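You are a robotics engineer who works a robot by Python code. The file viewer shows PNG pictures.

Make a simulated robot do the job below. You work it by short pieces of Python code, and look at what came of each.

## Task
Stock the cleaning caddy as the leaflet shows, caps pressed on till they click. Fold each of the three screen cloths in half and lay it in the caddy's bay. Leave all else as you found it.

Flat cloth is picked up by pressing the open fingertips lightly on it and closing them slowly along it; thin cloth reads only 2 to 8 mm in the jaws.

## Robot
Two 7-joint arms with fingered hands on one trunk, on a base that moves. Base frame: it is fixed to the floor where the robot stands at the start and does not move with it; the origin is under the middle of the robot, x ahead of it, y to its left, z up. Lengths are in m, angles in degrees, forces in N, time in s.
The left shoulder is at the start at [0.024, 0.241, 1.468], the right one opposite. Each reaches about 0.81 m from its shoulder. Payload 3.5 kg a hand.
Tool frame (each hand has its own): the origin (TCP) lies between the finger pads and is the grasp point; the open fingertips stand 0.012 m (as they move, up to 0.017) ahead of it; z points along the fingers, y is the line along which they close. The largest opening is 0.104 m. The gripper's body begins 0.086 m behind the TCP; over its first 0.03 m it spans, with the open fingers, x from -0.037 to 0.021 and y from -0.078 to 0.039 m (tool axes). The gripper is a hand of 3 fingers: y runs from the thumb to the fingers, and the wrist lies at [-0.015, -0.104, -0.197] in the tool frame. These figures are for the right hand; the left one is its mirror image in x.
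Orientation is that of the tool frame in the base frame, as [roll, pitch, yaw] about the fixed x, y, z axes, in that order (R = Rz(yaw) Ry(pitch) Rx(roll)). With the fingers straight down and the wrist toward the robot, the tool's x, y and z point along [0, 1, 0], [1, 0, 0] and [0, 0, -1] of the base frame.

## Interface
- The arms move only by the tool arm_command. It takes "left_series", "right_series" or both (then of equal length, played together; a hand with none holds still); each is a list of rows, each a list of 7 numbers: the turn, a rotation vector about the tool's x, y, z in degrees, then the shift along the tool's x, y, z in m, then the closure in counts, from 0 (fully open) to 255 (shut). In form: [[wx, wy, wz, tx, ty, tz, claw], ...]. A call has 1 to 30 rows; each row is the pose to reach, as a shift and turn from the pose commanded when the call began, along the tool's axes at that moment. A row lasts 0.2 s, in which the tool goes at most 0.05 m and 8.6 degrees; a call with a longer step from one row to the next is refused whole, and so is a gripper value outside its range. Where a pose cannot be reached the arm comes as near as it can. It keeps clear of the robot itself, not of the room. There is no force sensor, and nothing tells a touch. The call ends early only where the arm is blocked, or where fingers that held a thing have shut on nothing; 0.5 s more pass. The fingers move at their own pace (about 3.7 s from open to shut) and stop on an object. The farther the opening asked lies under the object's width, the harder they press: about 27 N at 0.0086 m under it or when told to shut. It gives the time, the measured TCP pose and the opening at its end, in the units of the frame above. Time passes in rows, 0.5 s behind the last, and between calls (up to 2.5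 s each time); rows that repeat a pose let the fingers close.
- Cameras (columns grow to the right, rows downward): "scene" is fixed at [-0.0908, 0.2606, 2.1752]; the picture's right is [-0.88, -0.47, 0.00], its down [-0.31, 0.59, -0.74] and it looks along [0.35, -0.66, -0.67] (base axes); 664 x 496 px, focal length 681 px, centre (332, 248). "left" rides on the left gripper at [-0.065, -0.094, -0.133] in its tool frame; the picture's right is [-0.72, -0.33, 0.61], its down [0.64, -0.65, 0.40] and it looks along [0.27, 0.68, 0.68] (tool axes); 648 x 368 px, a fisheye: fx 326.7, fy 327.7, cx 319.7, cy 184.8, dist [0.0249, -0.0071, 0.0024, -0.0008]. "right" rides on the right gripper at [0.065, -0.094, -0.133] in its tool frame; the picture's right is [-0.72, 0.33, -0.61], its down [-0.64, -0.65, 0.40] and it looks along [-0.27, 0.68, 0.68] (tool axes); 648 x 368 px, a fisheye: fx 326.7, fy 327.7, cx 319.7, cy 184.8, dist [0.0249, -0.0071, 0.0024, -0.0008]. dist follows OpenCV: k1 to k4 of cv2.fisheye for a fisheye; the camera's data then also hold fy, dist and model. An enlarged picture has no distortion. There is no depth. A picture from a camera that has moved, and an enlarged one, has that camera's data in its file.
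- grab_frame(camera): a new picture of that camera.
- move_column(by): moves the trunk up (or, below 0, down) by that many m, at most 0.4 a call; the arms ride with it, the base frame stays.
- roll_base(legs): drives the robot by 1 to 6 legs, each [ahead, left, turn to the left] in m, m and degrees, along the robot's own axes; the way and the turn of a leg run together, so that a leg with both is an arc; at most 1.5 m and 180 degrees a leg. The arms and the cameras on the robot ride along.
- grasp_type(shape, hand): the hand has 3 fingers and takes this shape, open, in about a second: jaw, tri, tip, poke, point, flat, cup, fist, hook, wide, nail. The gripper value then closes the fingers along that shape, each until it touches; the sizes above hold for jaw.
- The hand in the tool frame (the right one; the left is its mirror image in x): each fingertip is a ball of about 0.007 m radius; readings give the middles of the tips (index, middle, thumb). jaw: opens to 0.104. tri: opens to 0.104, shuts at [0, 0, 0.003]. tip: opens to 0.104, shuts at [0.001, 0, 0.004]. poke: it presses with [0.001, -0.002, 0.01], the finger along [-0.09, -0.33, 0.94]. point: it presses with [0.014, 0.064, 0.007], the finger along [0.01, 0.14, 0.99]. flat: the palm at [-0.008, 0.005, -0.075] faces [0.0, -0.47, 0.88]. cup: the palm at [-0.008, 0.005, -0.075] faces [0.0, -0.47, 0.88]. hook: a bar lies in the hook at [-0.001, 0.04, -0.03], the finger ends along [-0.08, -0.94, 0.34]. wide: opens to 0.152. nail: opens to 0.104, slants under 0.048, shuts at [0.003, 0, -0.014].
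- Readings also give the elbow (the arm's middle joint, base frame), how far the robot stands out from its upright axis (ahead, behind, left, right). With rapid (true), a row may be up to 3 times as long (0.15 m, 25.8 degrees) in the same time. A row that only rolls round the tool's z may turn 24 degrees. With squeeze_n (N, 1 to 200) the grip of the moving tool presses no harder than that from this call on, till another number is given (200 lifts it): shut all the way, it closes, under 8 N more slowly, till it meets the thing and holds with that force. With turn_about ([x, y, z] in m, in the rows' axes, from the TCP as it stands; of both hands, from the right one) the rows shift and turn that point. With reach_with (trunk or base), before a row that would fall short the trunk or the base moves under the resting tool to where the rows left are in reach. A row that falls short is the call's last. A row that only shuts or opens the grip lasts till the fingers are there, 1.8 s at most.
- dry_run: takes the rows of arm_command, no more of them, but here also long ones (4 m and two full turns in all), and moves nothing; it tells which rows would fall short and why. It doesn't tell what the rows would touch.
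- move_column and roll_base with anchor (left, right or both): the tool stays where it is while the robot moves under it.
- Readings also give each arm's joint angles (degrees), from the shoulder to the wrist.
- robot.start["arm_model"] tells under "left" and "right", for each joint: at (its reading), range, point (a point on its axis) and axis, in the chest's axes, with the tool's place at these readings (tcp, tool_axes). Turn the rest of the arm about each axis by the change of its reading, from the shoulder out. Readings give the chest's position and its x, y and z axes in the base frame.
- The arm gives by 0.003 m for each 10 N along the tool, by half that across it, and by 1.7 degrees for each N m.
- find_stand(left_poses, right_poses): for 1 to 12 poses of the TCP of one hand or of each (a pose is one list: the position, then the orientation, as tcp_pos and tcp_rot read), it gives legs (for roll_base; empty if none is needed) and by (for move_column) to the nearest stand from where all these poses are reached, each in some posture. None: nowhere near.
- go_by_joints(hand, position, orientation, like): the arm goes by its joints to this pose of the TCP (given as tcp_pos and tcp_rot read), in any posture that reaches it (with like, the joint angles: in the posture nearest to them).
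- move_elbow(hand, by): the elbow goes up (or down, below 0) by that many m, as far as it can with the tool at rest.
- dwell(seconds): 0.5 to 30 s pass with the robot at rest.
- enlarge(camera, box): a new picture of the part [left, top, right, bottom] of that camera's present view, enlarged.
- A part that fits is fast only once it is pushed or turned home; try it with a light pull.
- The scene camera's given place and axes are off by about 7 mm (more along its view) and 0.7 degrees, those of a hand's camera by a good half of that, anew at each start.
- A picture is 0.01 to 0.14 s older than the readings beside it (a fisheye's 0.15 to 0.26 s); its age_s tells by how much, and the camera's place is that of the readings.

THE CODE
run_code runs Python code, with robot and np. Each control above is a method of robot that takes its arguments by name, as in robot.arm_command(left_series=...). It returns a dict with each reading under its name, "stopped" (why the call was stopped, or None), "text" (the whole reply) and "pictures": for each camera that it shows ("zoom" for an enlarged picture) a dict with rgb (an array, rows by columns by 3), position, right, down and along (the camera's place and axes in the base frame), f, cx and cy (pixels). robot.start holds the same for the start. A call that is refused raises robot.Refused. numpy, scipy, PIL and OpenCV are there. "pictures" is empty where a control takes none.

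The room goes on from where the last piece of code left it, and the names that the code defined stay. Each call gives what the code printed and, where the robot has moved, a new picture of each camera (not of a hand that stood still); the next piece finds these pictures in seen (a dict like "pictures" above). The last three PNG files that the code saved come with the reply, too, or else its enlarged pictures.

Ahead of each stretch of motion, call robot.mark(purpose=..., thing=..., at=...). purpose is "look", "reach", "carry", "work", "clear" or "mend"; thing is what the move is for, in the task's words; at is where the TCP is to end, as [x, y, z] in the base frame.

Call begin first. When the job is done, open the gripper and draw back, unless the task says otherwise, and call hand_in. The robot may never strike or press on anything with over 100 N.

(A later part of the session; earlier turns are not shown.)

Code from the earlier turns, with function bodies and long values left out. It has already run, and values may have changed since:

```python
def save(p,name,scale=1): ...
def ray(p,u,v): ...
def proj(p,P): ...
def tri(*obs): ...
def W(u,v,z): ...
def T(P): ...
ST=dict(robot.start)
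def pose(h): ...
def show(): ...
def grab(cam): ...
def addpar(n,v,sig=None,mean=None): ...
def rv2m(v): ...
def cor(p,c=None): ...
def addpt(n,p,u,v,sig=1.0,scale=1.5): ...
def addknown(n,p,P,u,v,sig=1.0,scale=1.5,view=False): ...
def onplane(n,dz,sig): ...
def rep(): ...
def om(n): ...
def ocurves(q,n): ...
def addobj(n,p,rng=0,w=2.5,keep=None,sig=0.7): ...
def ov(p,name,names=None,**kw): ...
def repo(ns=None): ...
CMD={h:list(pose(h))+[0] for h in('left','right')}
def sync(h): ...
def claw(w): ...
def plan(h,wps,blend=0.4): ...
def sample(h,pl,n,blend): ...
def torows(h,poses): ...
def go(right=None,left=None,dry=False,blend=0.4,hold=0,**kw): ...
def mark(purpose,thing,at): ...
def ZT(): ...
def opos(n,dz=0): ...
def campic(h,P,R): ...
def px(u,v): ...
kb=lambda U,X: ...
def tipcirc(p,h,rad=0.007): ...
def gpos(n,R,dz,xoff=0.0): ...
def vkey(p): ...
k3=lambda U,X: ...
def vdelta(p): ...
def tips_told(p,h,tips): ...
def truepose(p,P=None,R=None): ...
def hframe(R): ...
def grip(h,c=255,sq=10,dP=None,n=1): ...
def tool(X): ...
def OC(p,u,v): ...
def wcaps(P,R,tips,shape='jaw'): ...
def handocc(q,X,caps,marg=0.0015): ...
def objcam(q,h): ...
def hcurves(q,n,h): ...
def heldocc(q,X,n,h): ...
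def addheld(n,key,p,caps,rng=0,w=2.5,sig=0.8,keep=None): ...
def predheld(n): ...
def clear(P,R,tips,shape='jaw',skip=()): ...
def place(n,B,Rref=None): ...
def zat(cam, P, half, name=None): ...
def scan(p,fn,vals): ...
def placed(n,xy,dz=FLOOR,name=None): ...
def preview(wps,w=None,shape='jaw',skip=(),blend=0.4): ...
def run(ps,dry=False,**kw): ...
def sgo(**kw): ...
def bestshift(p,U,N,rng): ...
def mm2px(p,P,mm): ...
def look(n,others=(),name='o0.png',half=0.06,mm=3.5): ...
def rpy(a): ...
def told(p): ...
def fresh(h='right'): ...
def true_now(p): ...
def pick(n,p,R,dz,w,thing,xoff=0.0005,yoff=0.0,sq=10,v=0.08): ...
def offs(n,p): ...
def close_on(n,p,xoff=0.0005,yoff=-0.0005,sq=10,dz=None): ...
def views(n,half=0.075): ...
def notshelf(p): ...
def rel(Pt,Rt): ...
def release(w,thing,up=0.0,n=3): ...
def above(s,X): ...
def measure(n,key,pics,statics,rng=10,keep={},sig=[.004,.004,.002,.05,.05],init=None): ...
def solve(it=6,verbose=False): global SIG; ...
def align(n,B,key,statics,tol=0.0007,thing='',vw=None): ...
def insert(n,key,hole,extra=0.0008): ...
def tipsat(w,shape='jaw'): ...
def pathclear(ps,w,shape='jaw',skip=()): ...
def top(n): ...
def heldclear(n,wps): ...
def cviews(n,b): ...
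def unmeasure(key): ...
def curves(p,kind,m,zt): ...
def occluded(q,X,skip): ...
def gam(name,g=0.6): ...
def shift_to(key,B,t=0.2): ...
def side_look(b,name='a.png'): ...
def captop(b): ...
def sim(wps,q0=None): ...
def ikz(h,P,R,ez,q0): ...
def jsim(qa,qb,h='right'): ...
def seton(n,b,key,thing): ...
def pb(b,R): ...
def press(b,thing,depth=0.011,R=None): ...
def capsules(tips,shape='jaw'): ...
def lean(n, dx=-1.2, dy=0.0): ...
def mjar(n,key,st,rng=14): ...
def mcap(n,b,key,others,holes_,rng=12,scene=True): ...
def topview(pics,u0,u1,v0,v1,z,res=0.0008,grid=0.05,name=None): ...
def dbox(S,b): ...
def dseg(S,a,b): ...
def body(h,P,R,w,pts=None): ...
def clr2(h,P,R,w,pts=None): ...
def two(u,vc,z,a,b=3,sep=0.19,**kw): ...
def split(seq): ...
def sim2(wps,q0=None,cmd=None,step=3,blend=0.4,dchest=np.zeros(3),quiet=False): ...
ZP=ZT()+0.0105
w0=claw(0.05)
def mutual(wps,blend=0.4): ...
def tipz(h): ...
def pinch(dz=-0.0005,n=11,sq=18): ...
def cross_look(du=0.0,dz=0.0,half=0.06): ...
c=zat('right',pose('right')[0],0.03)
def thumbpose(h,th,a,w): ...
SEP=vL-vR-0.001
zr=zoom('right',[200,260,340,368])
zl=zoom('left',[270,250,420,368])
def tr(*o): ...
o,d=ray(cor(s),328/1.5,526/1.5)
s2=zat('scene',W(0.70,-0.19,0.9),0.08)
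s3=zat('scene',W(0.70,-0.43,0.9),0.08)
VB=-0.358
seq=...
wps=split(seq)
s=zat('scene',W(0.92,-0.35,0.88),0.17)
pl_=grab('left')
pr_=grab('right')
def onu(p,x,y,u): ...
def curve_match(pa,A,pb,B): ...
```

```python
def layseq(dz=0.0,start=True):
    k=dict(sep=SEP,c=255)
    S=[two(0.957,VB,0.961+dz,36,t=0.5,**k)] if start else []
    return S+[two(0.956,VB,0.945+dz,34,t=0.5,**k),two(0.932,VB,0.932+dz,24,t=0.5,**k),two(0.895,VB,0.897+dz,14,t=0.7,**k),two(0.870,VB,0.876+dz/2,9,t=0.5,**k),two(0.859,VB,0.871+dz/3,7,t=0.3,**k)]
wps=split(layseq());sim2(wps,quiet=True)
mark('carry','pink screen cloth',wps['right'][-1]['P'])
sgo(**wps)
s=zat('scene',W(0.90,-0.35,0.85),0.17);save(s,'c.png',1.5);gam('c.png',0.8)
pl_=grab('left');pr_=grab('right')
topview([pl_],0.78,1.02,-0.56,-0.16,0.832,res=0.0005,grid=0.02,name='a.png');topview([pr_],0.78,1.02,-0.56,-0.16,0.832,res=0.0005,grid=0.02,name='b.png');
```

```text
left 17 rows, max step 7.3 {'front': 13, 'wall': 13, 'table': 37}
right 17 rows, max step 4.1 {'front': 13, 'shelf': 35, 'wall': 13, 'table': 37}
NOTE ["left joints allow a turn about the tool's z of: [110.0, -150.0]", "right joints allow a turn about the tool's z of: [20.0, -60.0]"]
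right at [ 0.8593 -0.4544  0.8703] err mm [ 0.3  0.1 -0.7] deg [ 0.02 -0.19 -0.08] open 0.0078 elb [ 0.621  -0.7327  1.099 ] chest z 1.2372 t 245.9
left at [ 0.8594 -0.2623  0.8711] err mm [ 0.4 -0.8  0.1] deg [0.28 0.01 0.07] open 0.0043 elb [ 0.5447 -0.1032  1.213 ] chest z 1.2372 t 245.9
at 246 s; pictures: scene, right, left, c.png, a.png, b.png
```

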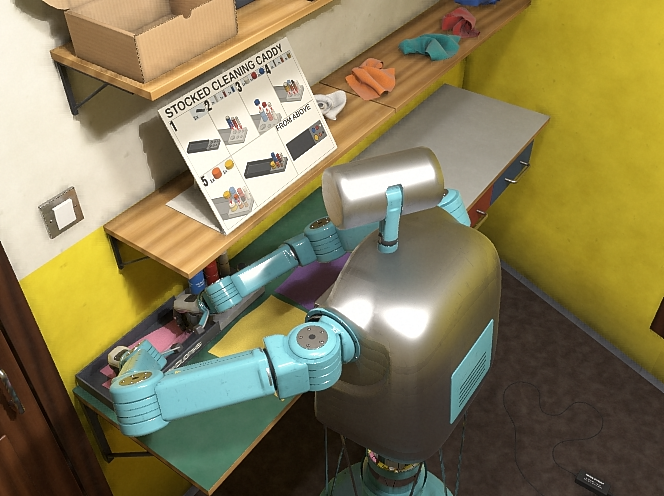

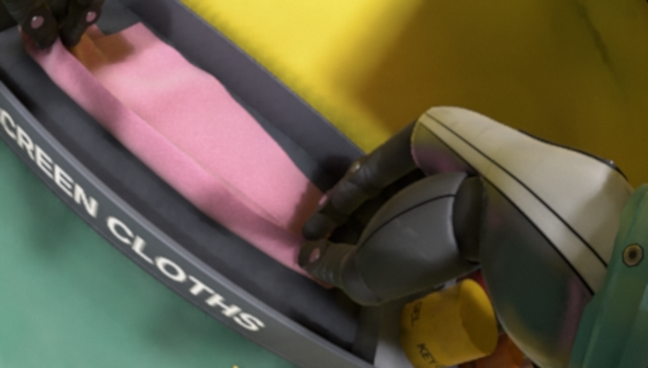

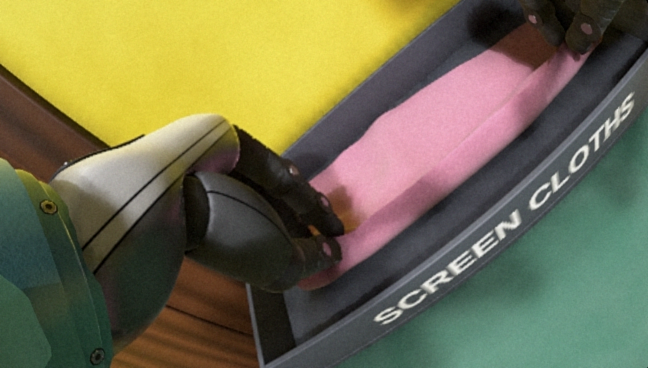

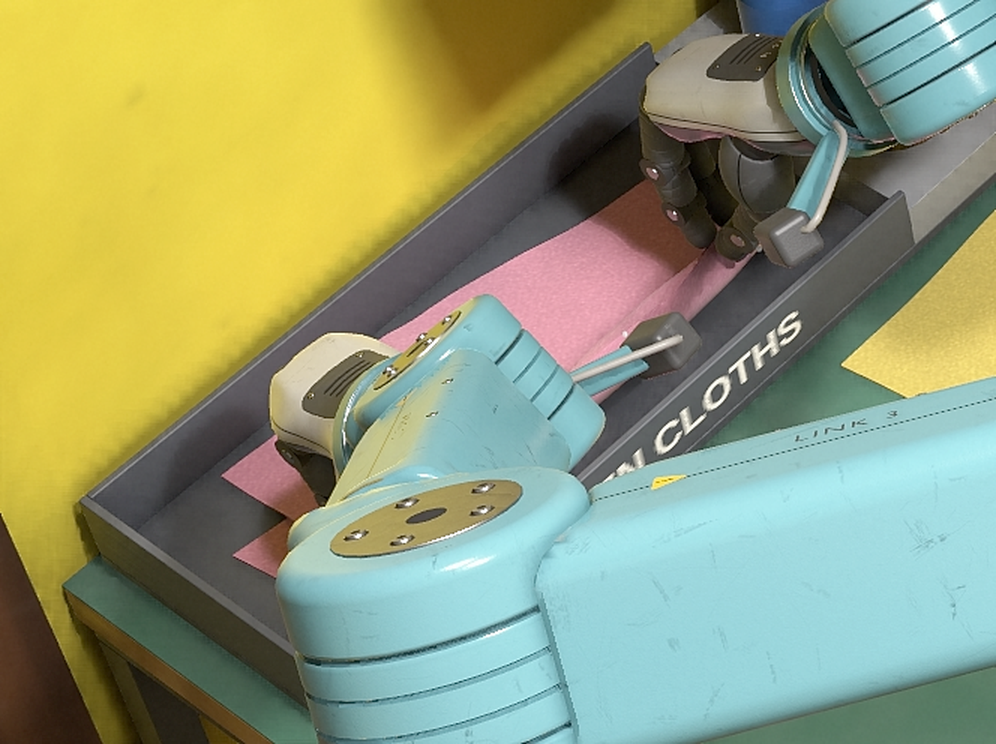

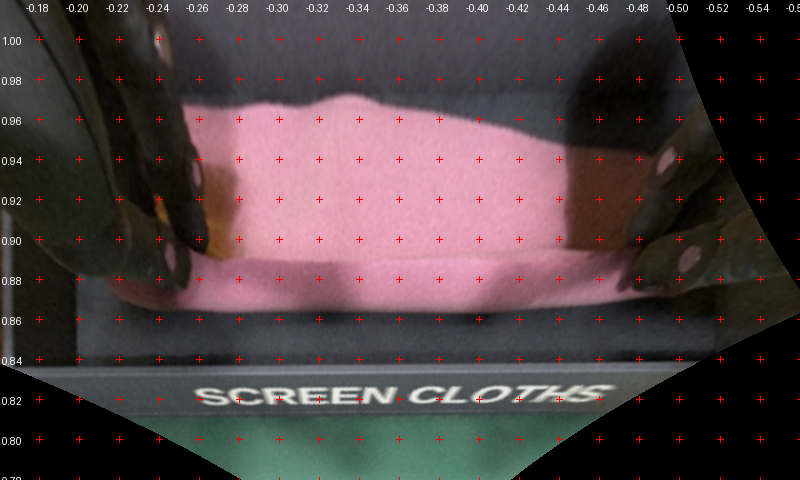

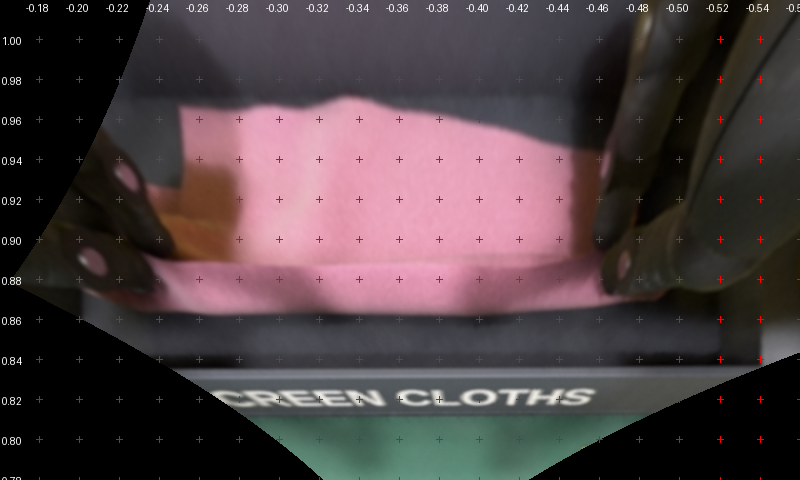

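```python
k=dict(sep=SEP,c=255)
seq=[two(0.852,VB,0.905,12,t=0.4,**k),two(0.828,VB,0.965,22,t=0.5,**k),two(0.787,VB,1.003,28,t=0.5,**k),two(0.782,VB,0.965,27,t=0.5,**k)]
wps=split(seq);q1,c1=sim2(wps,quiet=True)
def drawin(dz=0.0):
    k=dict(sep=SEP,c=255)
    return [two(0.83,VB,0.945,26,t=0.5,**k),two(0.875,VB,0.915,25,t=0.5,**k),two(0.91,VB,0.885+dz/2,25,t=0.5,**k),two(0.948,VB,0.857+dz,26,t=0.7,**k)]
sim2(split(drawin()),q1,c1,quiet=True)
mark('mend','pink screen cloth',drawin()[-1]['right']['P'])
sgo(**wps)
s=zat('scene',W(0.80,-0.35,0.88),0.17);save(s,'c.png',1.5);gam('c.png',0.8)
pl_=grab('left');pr_=grab('right');save(pl_,'a.png',1.7);save(pr_,'b.png',1.7);gam('a.png',0.7);gam('b.png',0.7)
```

```text
left 12 rows, max step 5.5 {'front': 16}
right 12 rows, max step 5.8 {'front': 16, 'shelf': 40}
left 13 rows, max step 5.3 {'back': 11, 'wall': 17, 'table': 20}
r [ 0.945 -0.454  0.859] [ 65. -23. -90.  25.  -6. -47.  96.] 0.15 elb [ 0.591 -0.673  1.097] ws 0.579
r [ 0.948 -0.454  0.857] [ 65. -23. -90.  25.  -6. -46.  96.] 0.37 elb [ 0.591 -0.673  1.097] ws 0.579
right 13 rows, max step 9.2 {'back': 11, 'wall': 17, 'table': 20}
NOTE ["left joints allow a turn about the tool's z of: [40.0, -110.0]", "right joints allow a turn about the tool's z of: [40.0, -90.0]"]
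right at [ 0.7818 -0.4543  0.9644] err mm [-0.2  0.2 -0.6] deg [-0.17  0.03 -0.16] open 0.0078 elb [ 0.6255 -0.7573  1.093 ] chest z 1.2374 t 248.6
left at [ 0.7824 -0.2621  0.9648] err mm [ 0.4 -0.6 -0.2] deg [ 0.17 -0.17  0.07] open 0.0043 elb [ 0.4329 -0.0482  1.212 ] chest z 1.2374 t 248.6
at 250 s; pictures: scene, right, left, c.png, a.png, b.png
```

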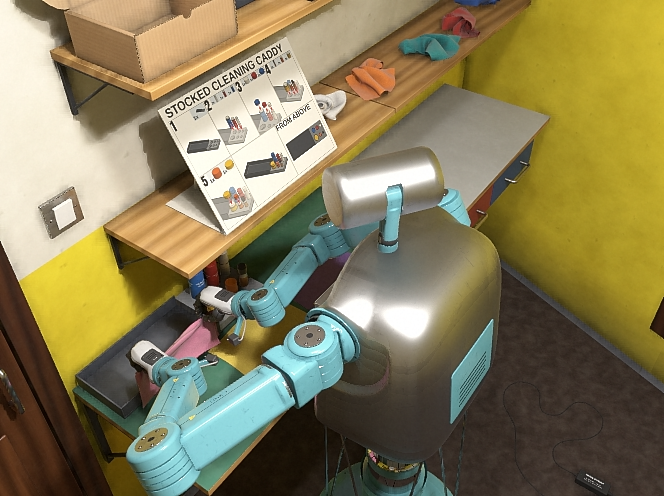

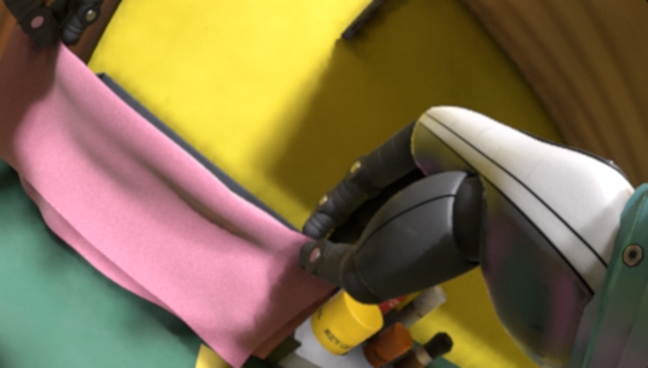

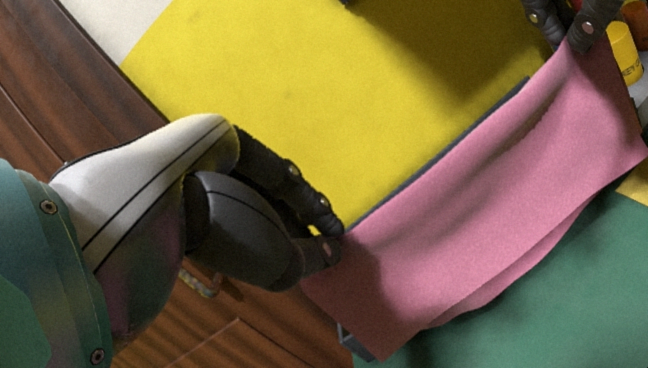

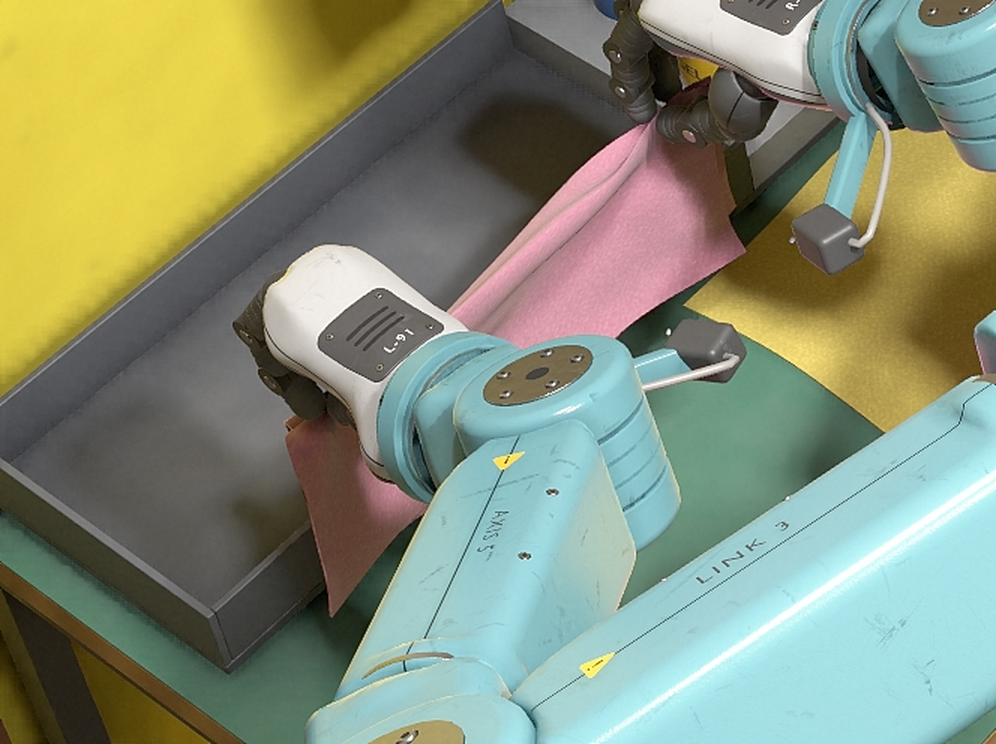

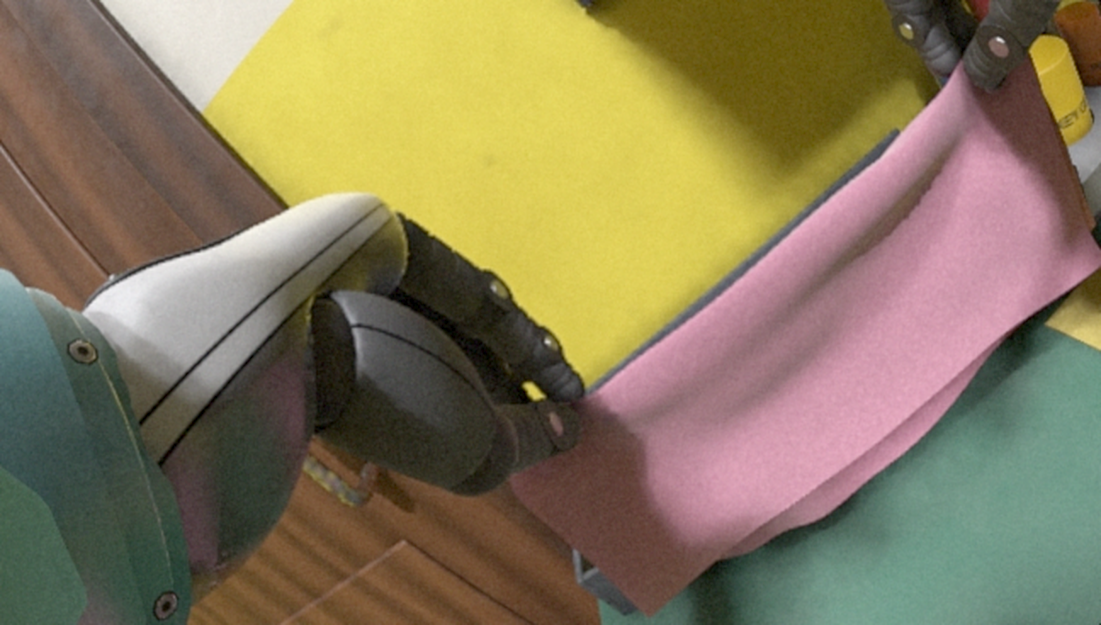

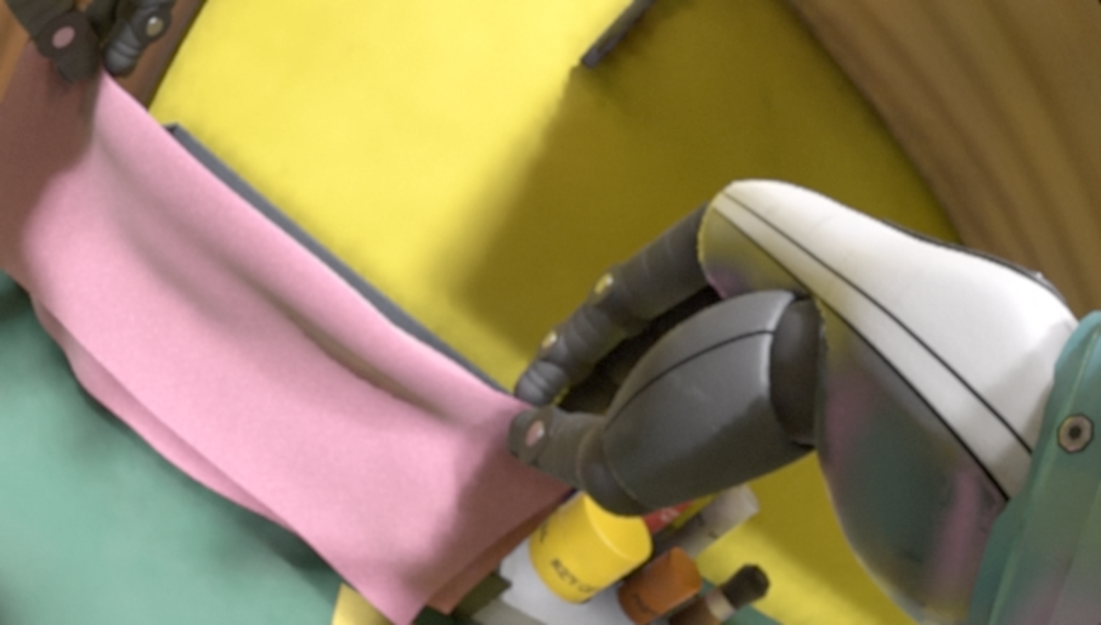

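```python
def drawin(dz=0.0,uf=0.947):
    k=dict(sep=SEP,c=255)
    return [two(0.83,VB,0.947,27,b=5,t=0.5,**k),two(0.875,VB,0.917,28,b=7,t=0.5,**k),two(0.91,VB,0.886+dz/2,28,b=9,t=0.5,**k),two(uf,VB,0.857+dz,28,b=10,t=0.7,**k)]
wps=split(drawin());sim2(wps)
mark('carry','pink screen cloth',wps['right'][-1]['P'])
sgo(**wps)
def baylook(z=0.832):
    global s,pl_,pr_
    s=zat('scene',W(0.90,-0.35,0.85),0.17);save(s,'c.png',1.5);gam('c.png',0.8)
    pl_=grab('left');pr_=grab('right')
    topview([pl_],0.78,1.02,-0.56,-0.16,z,res=0.0005,grid=0.02,name='a.png');topview([pr_],0.78,1.02,-0.56,-0.16,z,res=0.0005,grid=0.02,name='b.png')
baylook()
```

```text
l [ 0.787 -0.261  0.963] [  88.   79. -114.  128.   -8.  -46.  102.] 0.0 elb [ 0.435 -0.049  1.211] ws 0.306
l [ 0.839 -0.261  0.941] [  85.   70. -112.  115.  -10.  -39.  108.] 0.0 elb [ 0.475 -0.063  1.201] ws 0.362
l [ 0.889 -0.261  0.905] [  79.   61. -108.   98.  -18.  -31.  118.] 0.0 elb [ 0.512 -0.086  1.177] ws 0.424
l [ 0.926 -0.261  0.874] [  73.   54. -103.   83.  -26.  -24.  126.] 0.0 elb [ 0.535 -0.111  1.15 ] ws 0.472
l [ 0.947 -0.261  0.857] [ 69.  49. -99.  74. -32. -19. 130.] 0.0 elb [ 0.547 -0.128  1.132] ws 0.499
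left 13 rows, max step 5.6 {'back': 12, 'wall': 19, 'table': 20}
r [ 0.787 -0.454  0.963] [ 68.  -5. -92.  93.  -2. -97.  94.] 0.0 elb [ 0.626 -0.76   1.094] ws 0.441
r [ 0.839 -0.454  0.941] [ 68.  -4. -92.  83.  -3. -84.  95.] 0.0 elb [ 0.627 -0.765  1.094] ws 0.474
r [ 0.889 -0.454  0.905] [ 66.  -6. -92.  67.  -5. -68.  99.] 0.0 elb [ 0.622 -0.756  1.088] ws 0.515
r [ 0.926 -0.454  0.874] [ 65. -11. -93.  50.  -7. -54. 103.] 0.0 elb [ 0.613 -0.732  1.086] ws 0.551
r [ 0.947 -0.454  0.857] [ 65. -17. -94.  33.  -9. -44. 106.] 0.0 elb [ 0.602 -0.702  1.088] ws 0.572
right 13 rows, max step 7.0 {'back': 12, 'wall': 19, 'table': 20, 'yellowC': 37}
NOTE ["left joints allow a turn about the tool's z of: [10.0, -140.0]", "right joints allow a turn about the tool's z of: [10.0, -70.0]"]
right at [ 0.9461 -0.4545  0.8567] err mm [-0.9  0.  -0.3] deg [-0.23  0.14  0.09] open 0.0078 elb [ 0.6004 -0.7013  1.088 ] chest z 1.2382 t 252.8
left at [ 0.9468 -0.2618  0.8565] err mm [-0.2 -0.3 -0.5] deg [-0.07  0.07  0.12] open 0.0043 elb [ 0.5514 -0.1295  1.137 ] chest z 1.2382 t 252.8
at 253 s; pictures: scene, right, left, c.png, a.png, b.png
```

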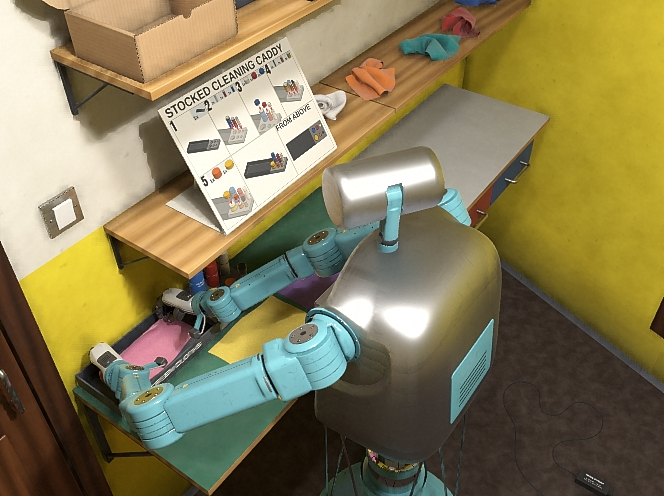

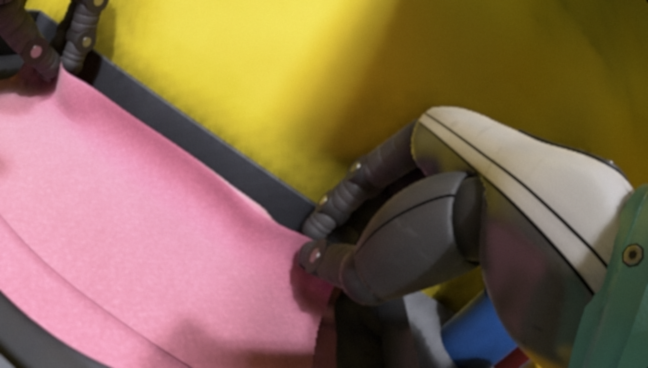

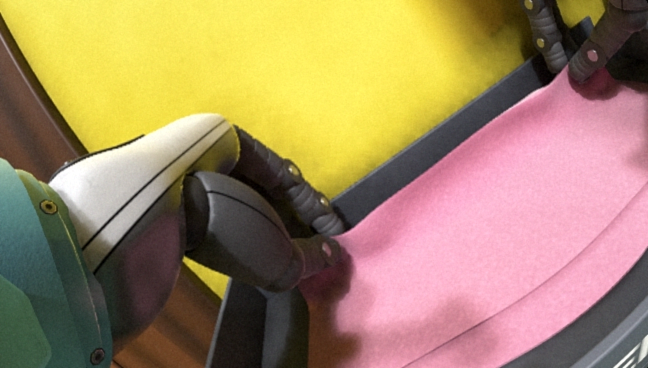

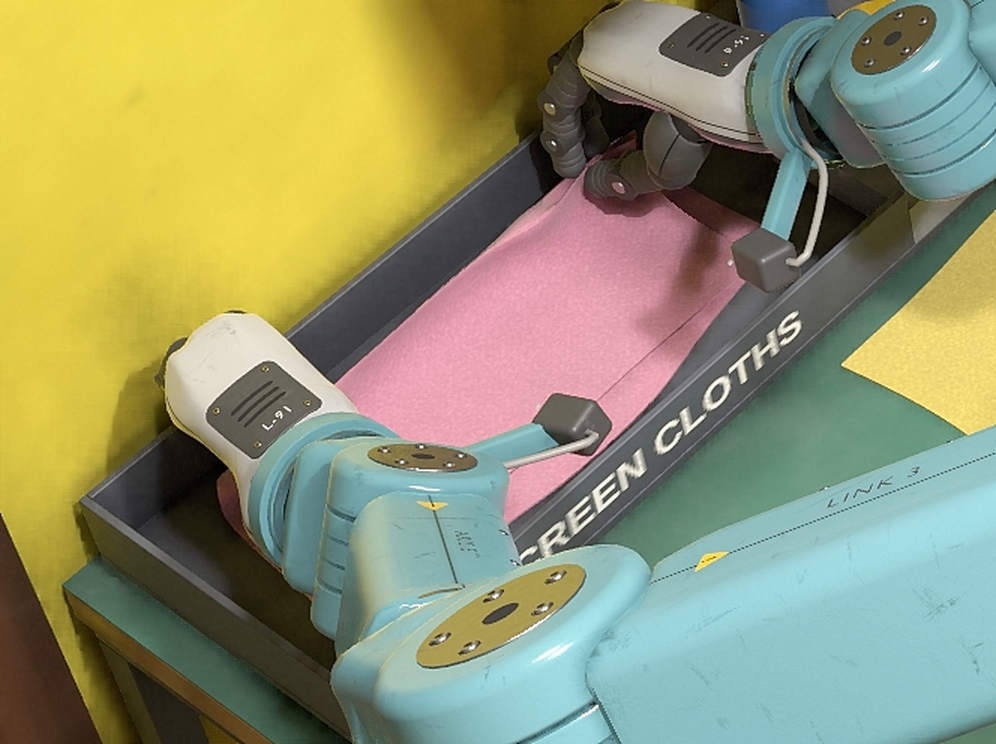

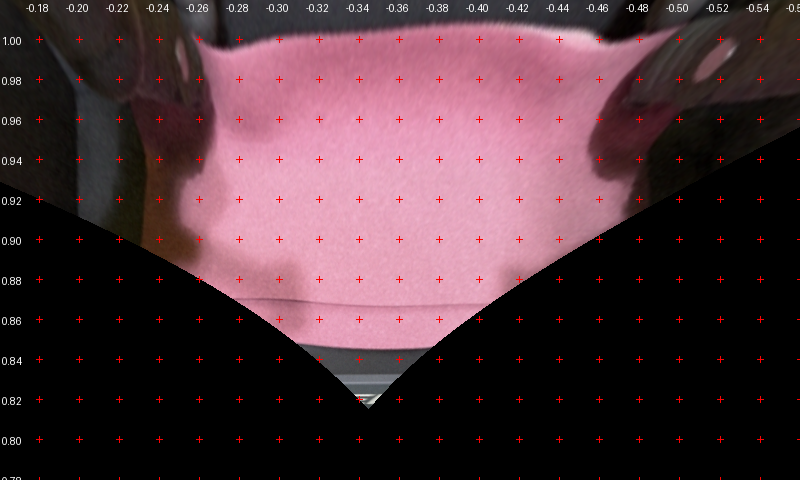

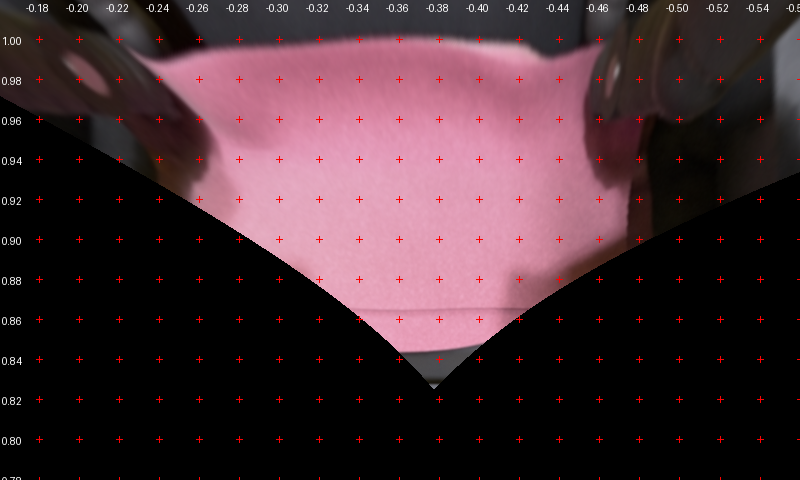

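```python
def letgo(dz=0.0,uf=0.947):
    k=dict(sep=SEP,b=10)
    return [two(uf-0.002,VB,0.860+dz,28,c=claw(0.014),t=0.3,**k),two(uf-0.004,VB,0.866+dz,28,c=claw(0.024),t=0.5,**k),two(uf-0.008,VB,0.895+dz,28,c=claw(0.03),t=0.5,**k),two(0.89,VB,0.925,22,c=claw(0.04),t=0.5,**k)]
wps=split(letgo());sim2(wps,quiet=True)
mark('clear','pink screen cloth',wps['right'][-1]['P'])
sgo(**wps,blend=0.2)
baylook()
```

```text
left 11 rows, max step 7.3 {'back': 6, 'wall': 15, 'table': 20}
right 11 rows, max step 8.0 {'back': 6, 'wall': 15, 'table': 20, 'yellowC': 37}
NOTE ["left joints allow a turn about the tool's z of: [320.0, -150.0]", "right joints allow a turn about the tool's z of: [40.0, -80.0]"]
right at [ 0.8895 -0.4554  0.9247] err mm [-0.5 -0.9 -0.3] deg [ 0.13  0.02 -0.08] open 0.0389 elb [ 0.632  -0.7675  1.102 ] chest z 1.2375 t 255.5
left at [ 0.8902 -0.2621  0.9249] err mm [ 0.2 -0.6 -0.1] deg [-0.04 -0.09  0.19] open 0.0386 elb [ 0.5243 -0.0879  1.217 ] chest z 1.2375 t 255.5
at 255 s; pictures: scene, right, left, c.png, a.png, b.png
```

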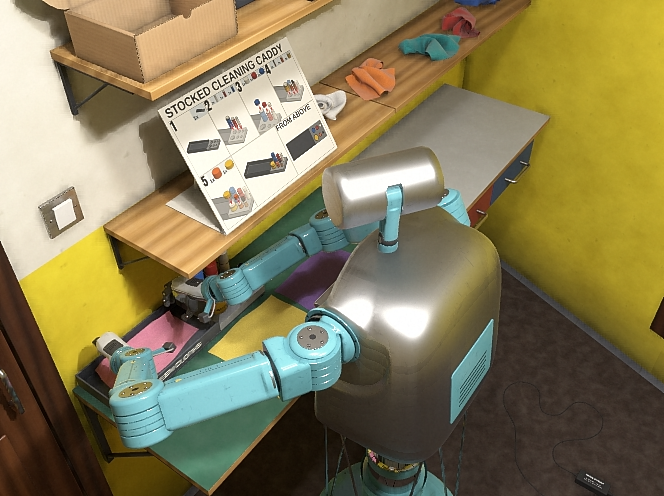

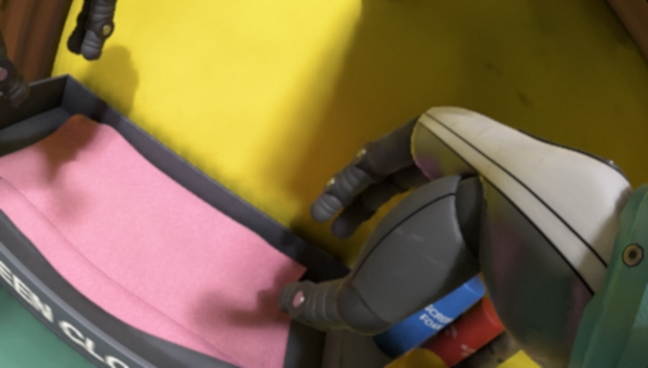

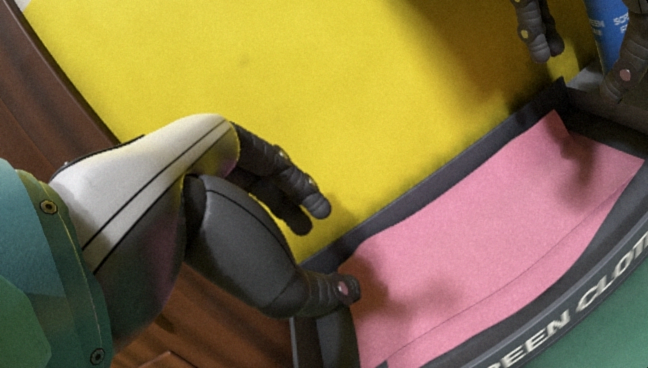

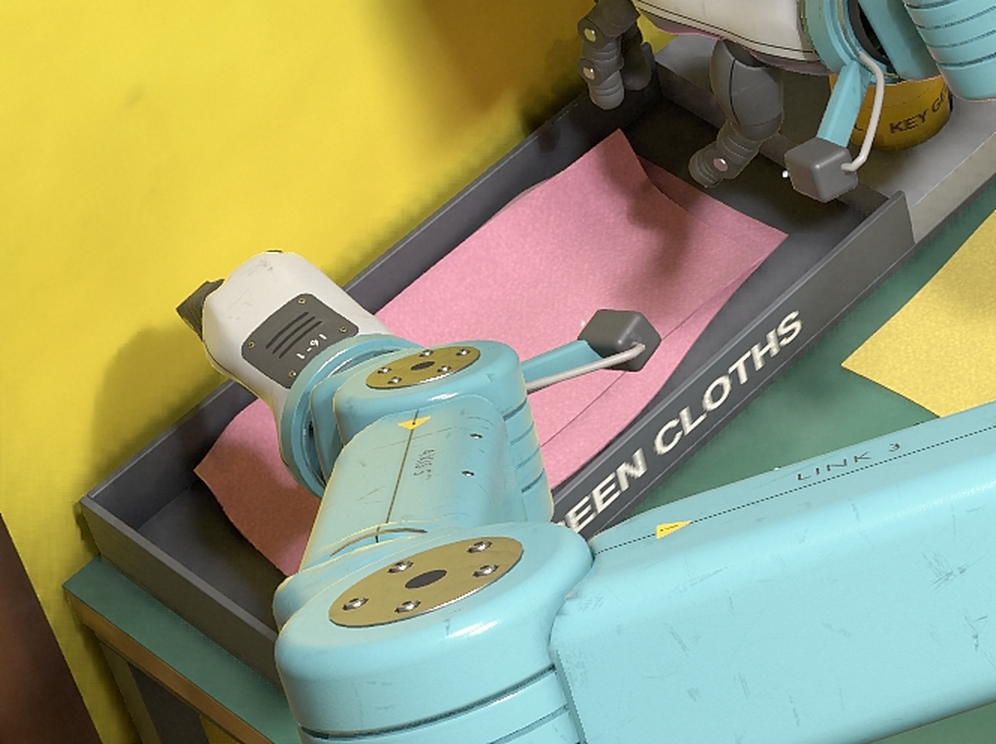

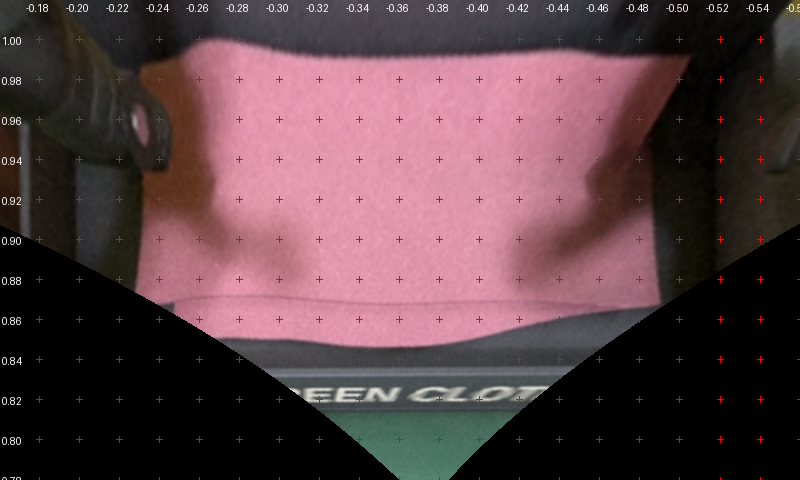

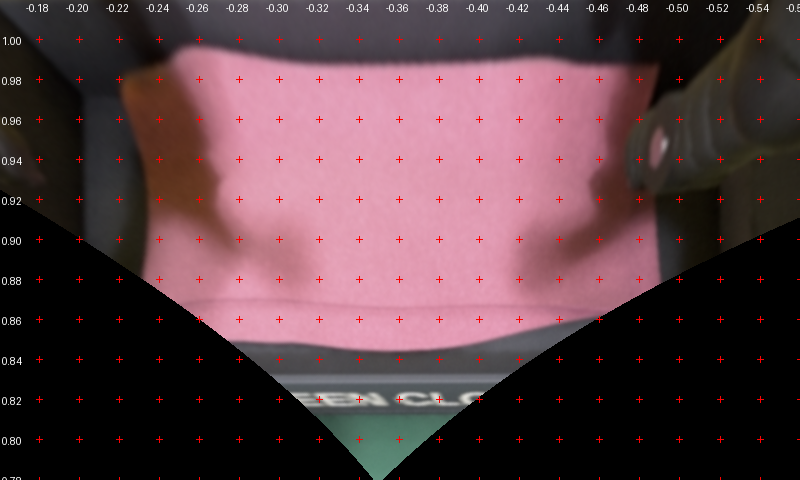

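```python
SEP=0.194
def togo(um,vc):
    k=dict(sep=SEP,c=w0)
    return [two(0.80,VB-0.02,0.925,14,b=7,t=0.5,**k),two(0.72,(VB+2*vc)/3,0.895,5,b=4,t=max(0.6,abs(vc-VB)*0.67/0.2),**k),two(um,vc,ZP+0.02,0.3,t=max(0.6,abs(vc-VB)*0.36/0.17),**k)]
for vc_ in(-0.577,-0.843):
    wps=split(togo(0.674,vc_));sim2(wps,step=4);mutual(wps);print(go(dry=True,**wps)['text'][:500])
```

```text
l [ 0.881 -0.264  0.925] [  97.   61. -124.  101.   -2.  -27.  113.] 0.0 elb [ 0.52  -0.085  1.221] ws 0.414
l [ 0.774 -0.321  0.915] [ 103.   62. -132.  125.   11.  -49.  105.] 0.0 elb [ 0.515 -0.082  1.237] ws 0.319
l [ 0.703 -0.435  0.879] [  93.   39. -127.  131.   18.  -73.  117.] 0.0 elb [ 0.601 -0.163  1.205] ws 0.292
l [ 0.674 -0.48   0.852] [  86.   29. -125.  129.   20.  -80.  121.] 0.0 elb [ 0.625 -0.211  1.174] ws 0.304
left 12 rows, max step 7.5 {'front': 38, 'table': 18}
r [ 0.881 -0.457  0.925] [ 69.  -3. -88.  73.   5. -70.  94.] 0.0 elb [ 0.632 -0.77   1.101] ws 0.5
r [ 0.774 -0.515  0.915] [ 66.   8. -89. 102.  12. -90.  94.] 0.0 elb [ 0.628 -0.831  1.085] ws 0.409
r [ 0.703 -0.629  0.879] [ 61.  28. -91. 124.  14. -93.  95.] 0.0 elb [ 0.595 -0.936  1.074] ws 0.323
r [ 0.674 -0.674  0.852] [ 58.  37. -94. 129.  11. -89.  96.] 0.0 elb [ 0.568 -0.978  1.074] ws 0.302
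right 12 rows, max step 7.8 {'front': 38, 'table': 18}
between the arms mm [70, 66, 61, 57, 53, 49, 46, 43, 41, 40, 39, 38]
every row is in reach
left fingertips at the last pose, as now bent (base frame): [[0.627, -0.579, 0.848], [0.629, -0.562, 0.848], [0.573, -0.565, 0.849]]
right fingertips at the last pose, as now bent (base frame): [[0.602, -0.759, 0.848], [0.599, -0.776, 0.847], [0.546, -0.758, 0.849]]
l [ 0.88  -0.264  0.925] [  97.   61. -124.  101.   -2.  -27.  113.] 0.0 elb [ 0.52  -0.085  1.221] ws 0.413
l [ 0.786 -0.335  0.92 ] [ 102.   59. -131.  124.   10.  -50.  107.] 0.0 elb [ 0.528 -0.09   1.236] ws 0.324
l [ 0.747 -0.482  0.905] [  94.   31. -122.  125.   21.  -74.  117.] 0.0 elb [ 0.626 -0.201  1.212] ws 0.319
l [ 0.709 -0.622  0.885] [  87.    4. -114.  110.   32.  -85.  120.] 0.0 elb [ 0.655 -0.341  1.175] ws 0.381
l [ 0.676 -0.737  0.854] [  78.  -17. -112.   85.   37.  -84.  116.] 0.0 elb [ 0.623 -0.452  1.14 ] ws 0.466
l [ 0.674 -0.746  0.852] [  78.  -19. -112.   83.   38.  -84.  116.] 0.0 elb [ 0.618 -0.46   1.138] ws 0.473
left 18 rows, max step 7.7 {'front': 38, 'shelf': 16, 'table': 18}
r [ 0.88  -0.457  0.925] [ 69.  -3. -88.  73.   5. -70.  94.] 0.0 elb [ 0.632 -0.77   1.101] ws 0.5
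r [ 0.786 -0.529  0.92 ] [ 67.  11. -88. 103.  11. -88.  93.] 0.0 elb [ 0.629 -0.846  1.088] ws 0.405
r [ 0.747 -0.676  0.905] [ 64.  39. -89. 126.  14. -84.  92.] 0.0 elb [ 0.583 -0.985  1.103] ws 0.314
r [ 0.709 -0.816  0.885] [ 61.  68. -91. 134.  15. -64.  88.] 0.0 elb [ 0.484 -1.089  1.156] ws 0.279
r [ 0.676 -0.931  0.854] [ 58.  87. -95. 128.  15. -40.  81.] 0.0 elb [ 0.405 -1.12   1.206] ws 0.308
r [ 0.674 -0.94   0.852] [ 58.  88. -95. 127.  15. -38.  81.] 0.0 elb [ 0.401 -1.121  1.209] ws 0.312
right 18 rows, max step 8.1 {'front': 38, 'table': 18, 'yellowC': 29}
between the arms mm [70, 66, 61, 57, 55, 53, 51, 50, 48, 46, 44, 43, 42, 41, 40, 39, 38, 38]
every row is in reach
left fingertips at the last pose, as now bent (base frame): [[0.59, -0.843, 0.848], [0.592, -0.826, 0.847], [0.536, -0.828, 0.849]]
right fingertips at the last pose, as now bent (base frame): [[0.565, -1.023, 0.848], [0.562, -1.039, 0.848], [0.509, -1.021, 0.849]]
at 255 s; pictures: scene
```

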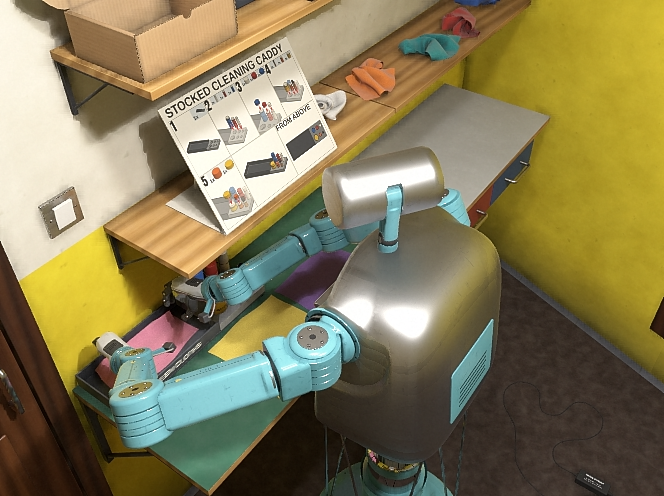

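```python
vc=-0.577;um=0.674
wps=split(togo(um,vc))
mark('reach','yellow screen cloth',two(um,vc,ZP,0.3,sep=SEP)['right']['P'])
go(**wps)
def clothlook(vc,names=('a.png','b.png')):
    global pl_,pr_
    pl_=grab('left');pr_=grab('right');v0=round((vc-0.18)/0.02)*0.02
    topview([pl_],0.50,0.84,v0,v0+0.36,ZT()+0.001,res=0.0005,grid=0.02,name=names[0])
    topview([pr_],0.50,0.84,v0,v0+0.36,ZT()+0.001,res=0.0005,grid=0.02,name=names[1])
clothlook(vc)
s=zat('scene',W(0.90,-0.35,0.85),0.17);save(s,'c.png',1.5);gam('c.png',0.8)
```

```text
NOTE ["left joints allow a turn about the tool's z of: [360.0, -80.0]", "right joints allow a turn about the tool's z of: [70.0, -80.0]"]
right at [ 0.6737 -0.6746  0.8516] err mm [-0.3 -0.6 -0.5] deg [ 0.3  -0.1  -0.02] open 0.0494 elb [ 0.5669 -0.9796  1.074 ] chest z 1.2374 t 258.3
left at [ 0.6747 -0.4808  0.8519] err mm [ 0.7 -0.8 -0.2] deg [0.1  0.1  0.31] open 0.0489 elb [ 0.614  -0.2015  1.155 ] chest z 1.2374 t 258.3
at 258 s; pictures: scene, right, left, a.png, b.png, c.png
```

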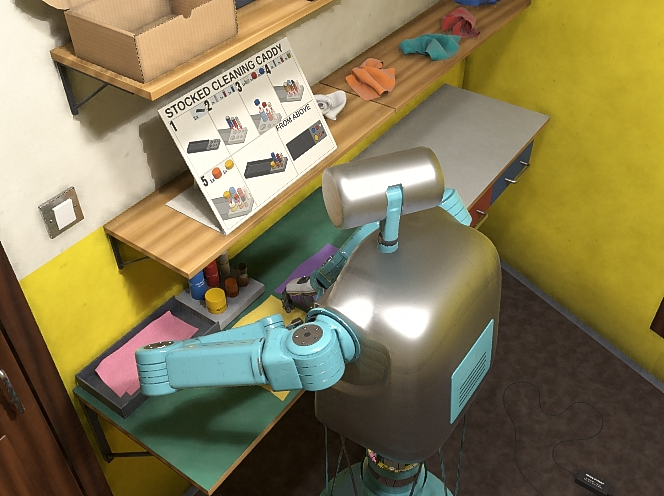

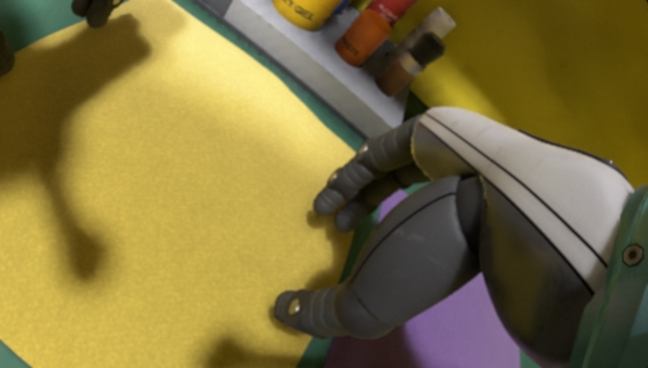

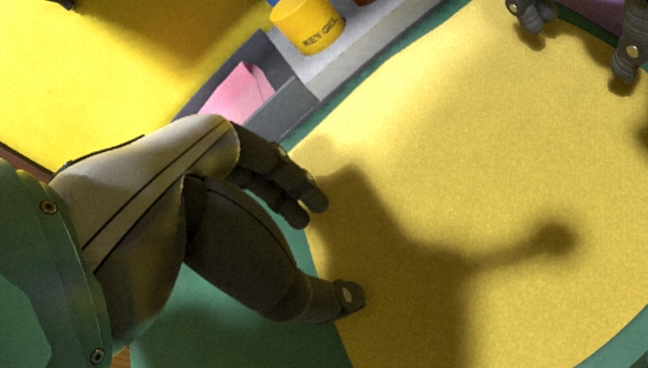

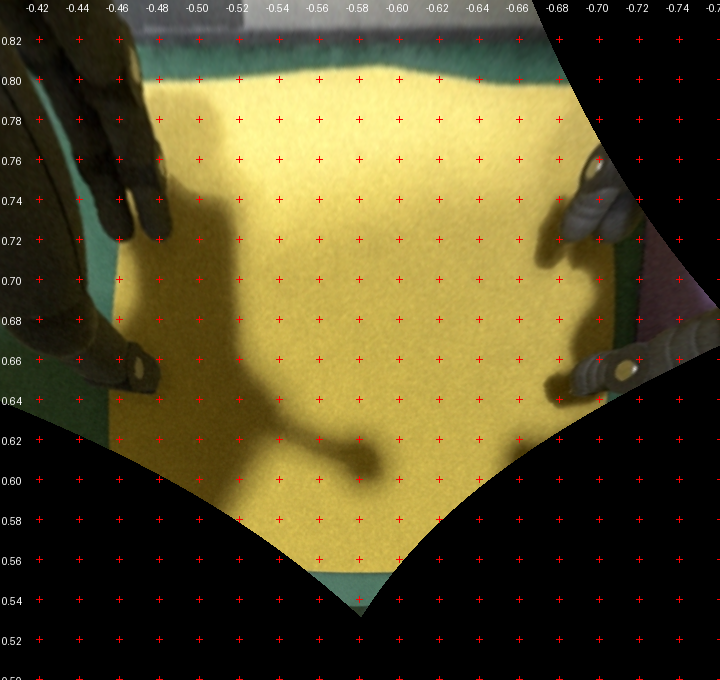

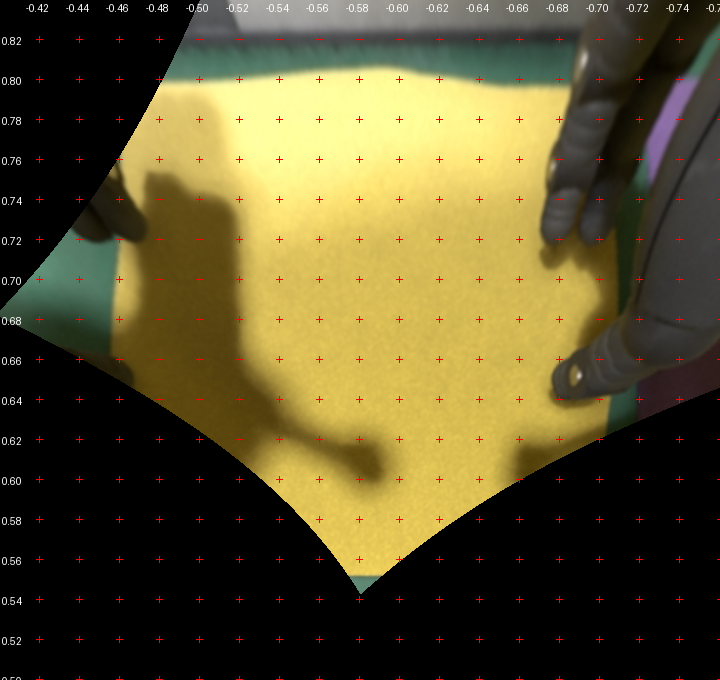

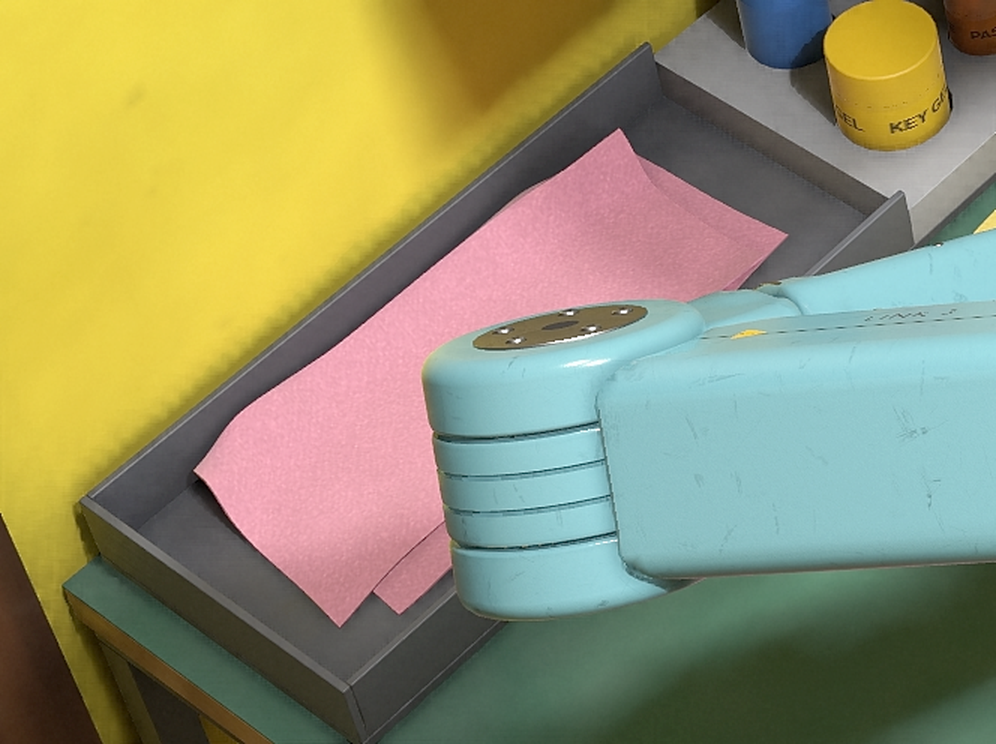

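```python
vc=-0.582;um=0.675
g1=two(um,vc,ZP+0.005,0.3,sep=SEP,c=w0,t=0.4);g=two(um,vc,ZP-0.002,0.3,sep=SEP,c=w0,t=0.4)
mark('reach','yellow screen cloth',g['right']['P'])
go(**split([g1,g]),blend=0.2)
for h in('left','right'): print(h,ST[h+'_fingertips'],tipz(h))
def closeto(c1,n,sq=18,hold=0):
    ps={}
    for h in('left','right'):
        P,R,c=CMD[h];ps[h]=[(P,R,c+(c1-c)*min(1,(i+1)/n)) for i in range(n+hold)]
    run(ps,squeeze_n=sq)
    for h in('left','right'): print(h,ST[h+'_fingertips'],tipz(h))
mark('work','yellow screen cloth',g['right']['P'])
closeto(claw(0.032),5)
clothlook(vc)
c=zat('right',pose('left')[0]+W(0.01,0,0),0.06);save(c,'c.png',1.2);gam('c.png',0.8)
```

```text
NOTE ["left joints allow a turn about the tool's z of: [360.0, -80.0]", "right joints allow a turn about the tool's z of: [40.0, -80.0]"]
right at [ 0.6759 -0.6793  0.8324] err mm [ 0.9 -0.3  2.3] deg [ 0.3  -0.2  -0.13] open 0.05 elb [ 0.5602 -0.9826  1.068 ] chest z 1.2372 t 259.8
left at [ 0.6763 -0.4856  0.8327] err mm [ 1.3 -0.6  2.6] deg [ 0.1  -0.3   0.33] open 0.0491 elb [ 0.6153 -0.2104  1.144 ] chest z 1.2372 t 259.8
left [[-0.0065, 0.0315, 0.0035], [0.0103, 0.0319, 0.0044], [-0.0002, -0.0335, 0.0034]] [ 1.3 -0.5  0.4]
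right [[0.0066, 0.0318, 0.0037], [-0.0108, 0.0307, 0.0031], [-0.0001, -0.0344, 0.0024]] [0.8 0.3 1.1]
STOPPED: stopped in row 5 (left hand): the held thing left the tool; the commanded pose is now the measured one
NOTE ["left joints allow a turn about the tool's z of: [360.0, -80.0]", "right joints allow a turn about the tool's z of: [40.0, -80.0]", 'stopped in row 5 (left hand): the held thing left the tool; the commanded pose is now the measured one']
t: 263.2
left_tcp_pos: [0.602, -0.5751, 0.8329]
left_tcp_rot: [179.4, 2.8, 82.2]
left_opening: 0.034
left_shape: jaw
left_fingertips: [[-0.0058, 0.0229, 0.004], [0.0118, 0.023, 0.004], [0.0, -0.026, 0.003]]
left_joint angles: [79.6, 29.2, -120.7, 124.9, 16.7, -80.6, 117.0]
left_elbow: [0.58, -0.294, 1.144]
right_tcp_pos: [0.5759, -0.767, 0.8324]
right_tcp_rot: [179.2, -2.9, 81.9]
right_opening: 0.0286
right_shape: jaw
right_fingertips: [[0.0054, 0.0205, 0.0037], [-0.0112, 0.023, 0.0031], [-0.0004, -0.0194, 0.0035]]
right_joint angles: [55.6, 37.9, -95.2, 126.2, 8.5, -85.9, 96.3]
right_elbow: [0.419, -1.05, 1.067]
left joints allow a turn about the tool's z of: [360.0, -80.0]
right joints allow a turn about the tool's z of: [40.0, -80.0]
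trunk travel left (down, up): [-0.331, 0.423]
robot x, y, heading: [0.2232, -0.6158, -6.9]
stands out: [0.43, 0.24, 0.44, 0.46]
chest position: [0.2572, -0.6231, 1.237]
chest axes: [[0.987, -0.1225, -0.1037], [0.1232, 0.9924, 0.0], [0.1029, -0.0128, 0.9946]]
stopped in row 5 (left hand): the held thing left the tool; the commanded pose is now the measured one
Traceback (most recent call last):
  File "code142", line 13, in <module>
    closeto(claw(0.032),5)
    ~~~~~~~^^^^^^^^^^^^^^^
  File "code142", line 10, in closeto
    run(ps,squeeze_n=sq)
    ~~~^^^^^^^^^^^^^^^^^
  File "code36", line 19, in run
    raise RuntimeError('ended short')
RuntimeError: ended short
at 263 s; pictures: scene, right, left
```

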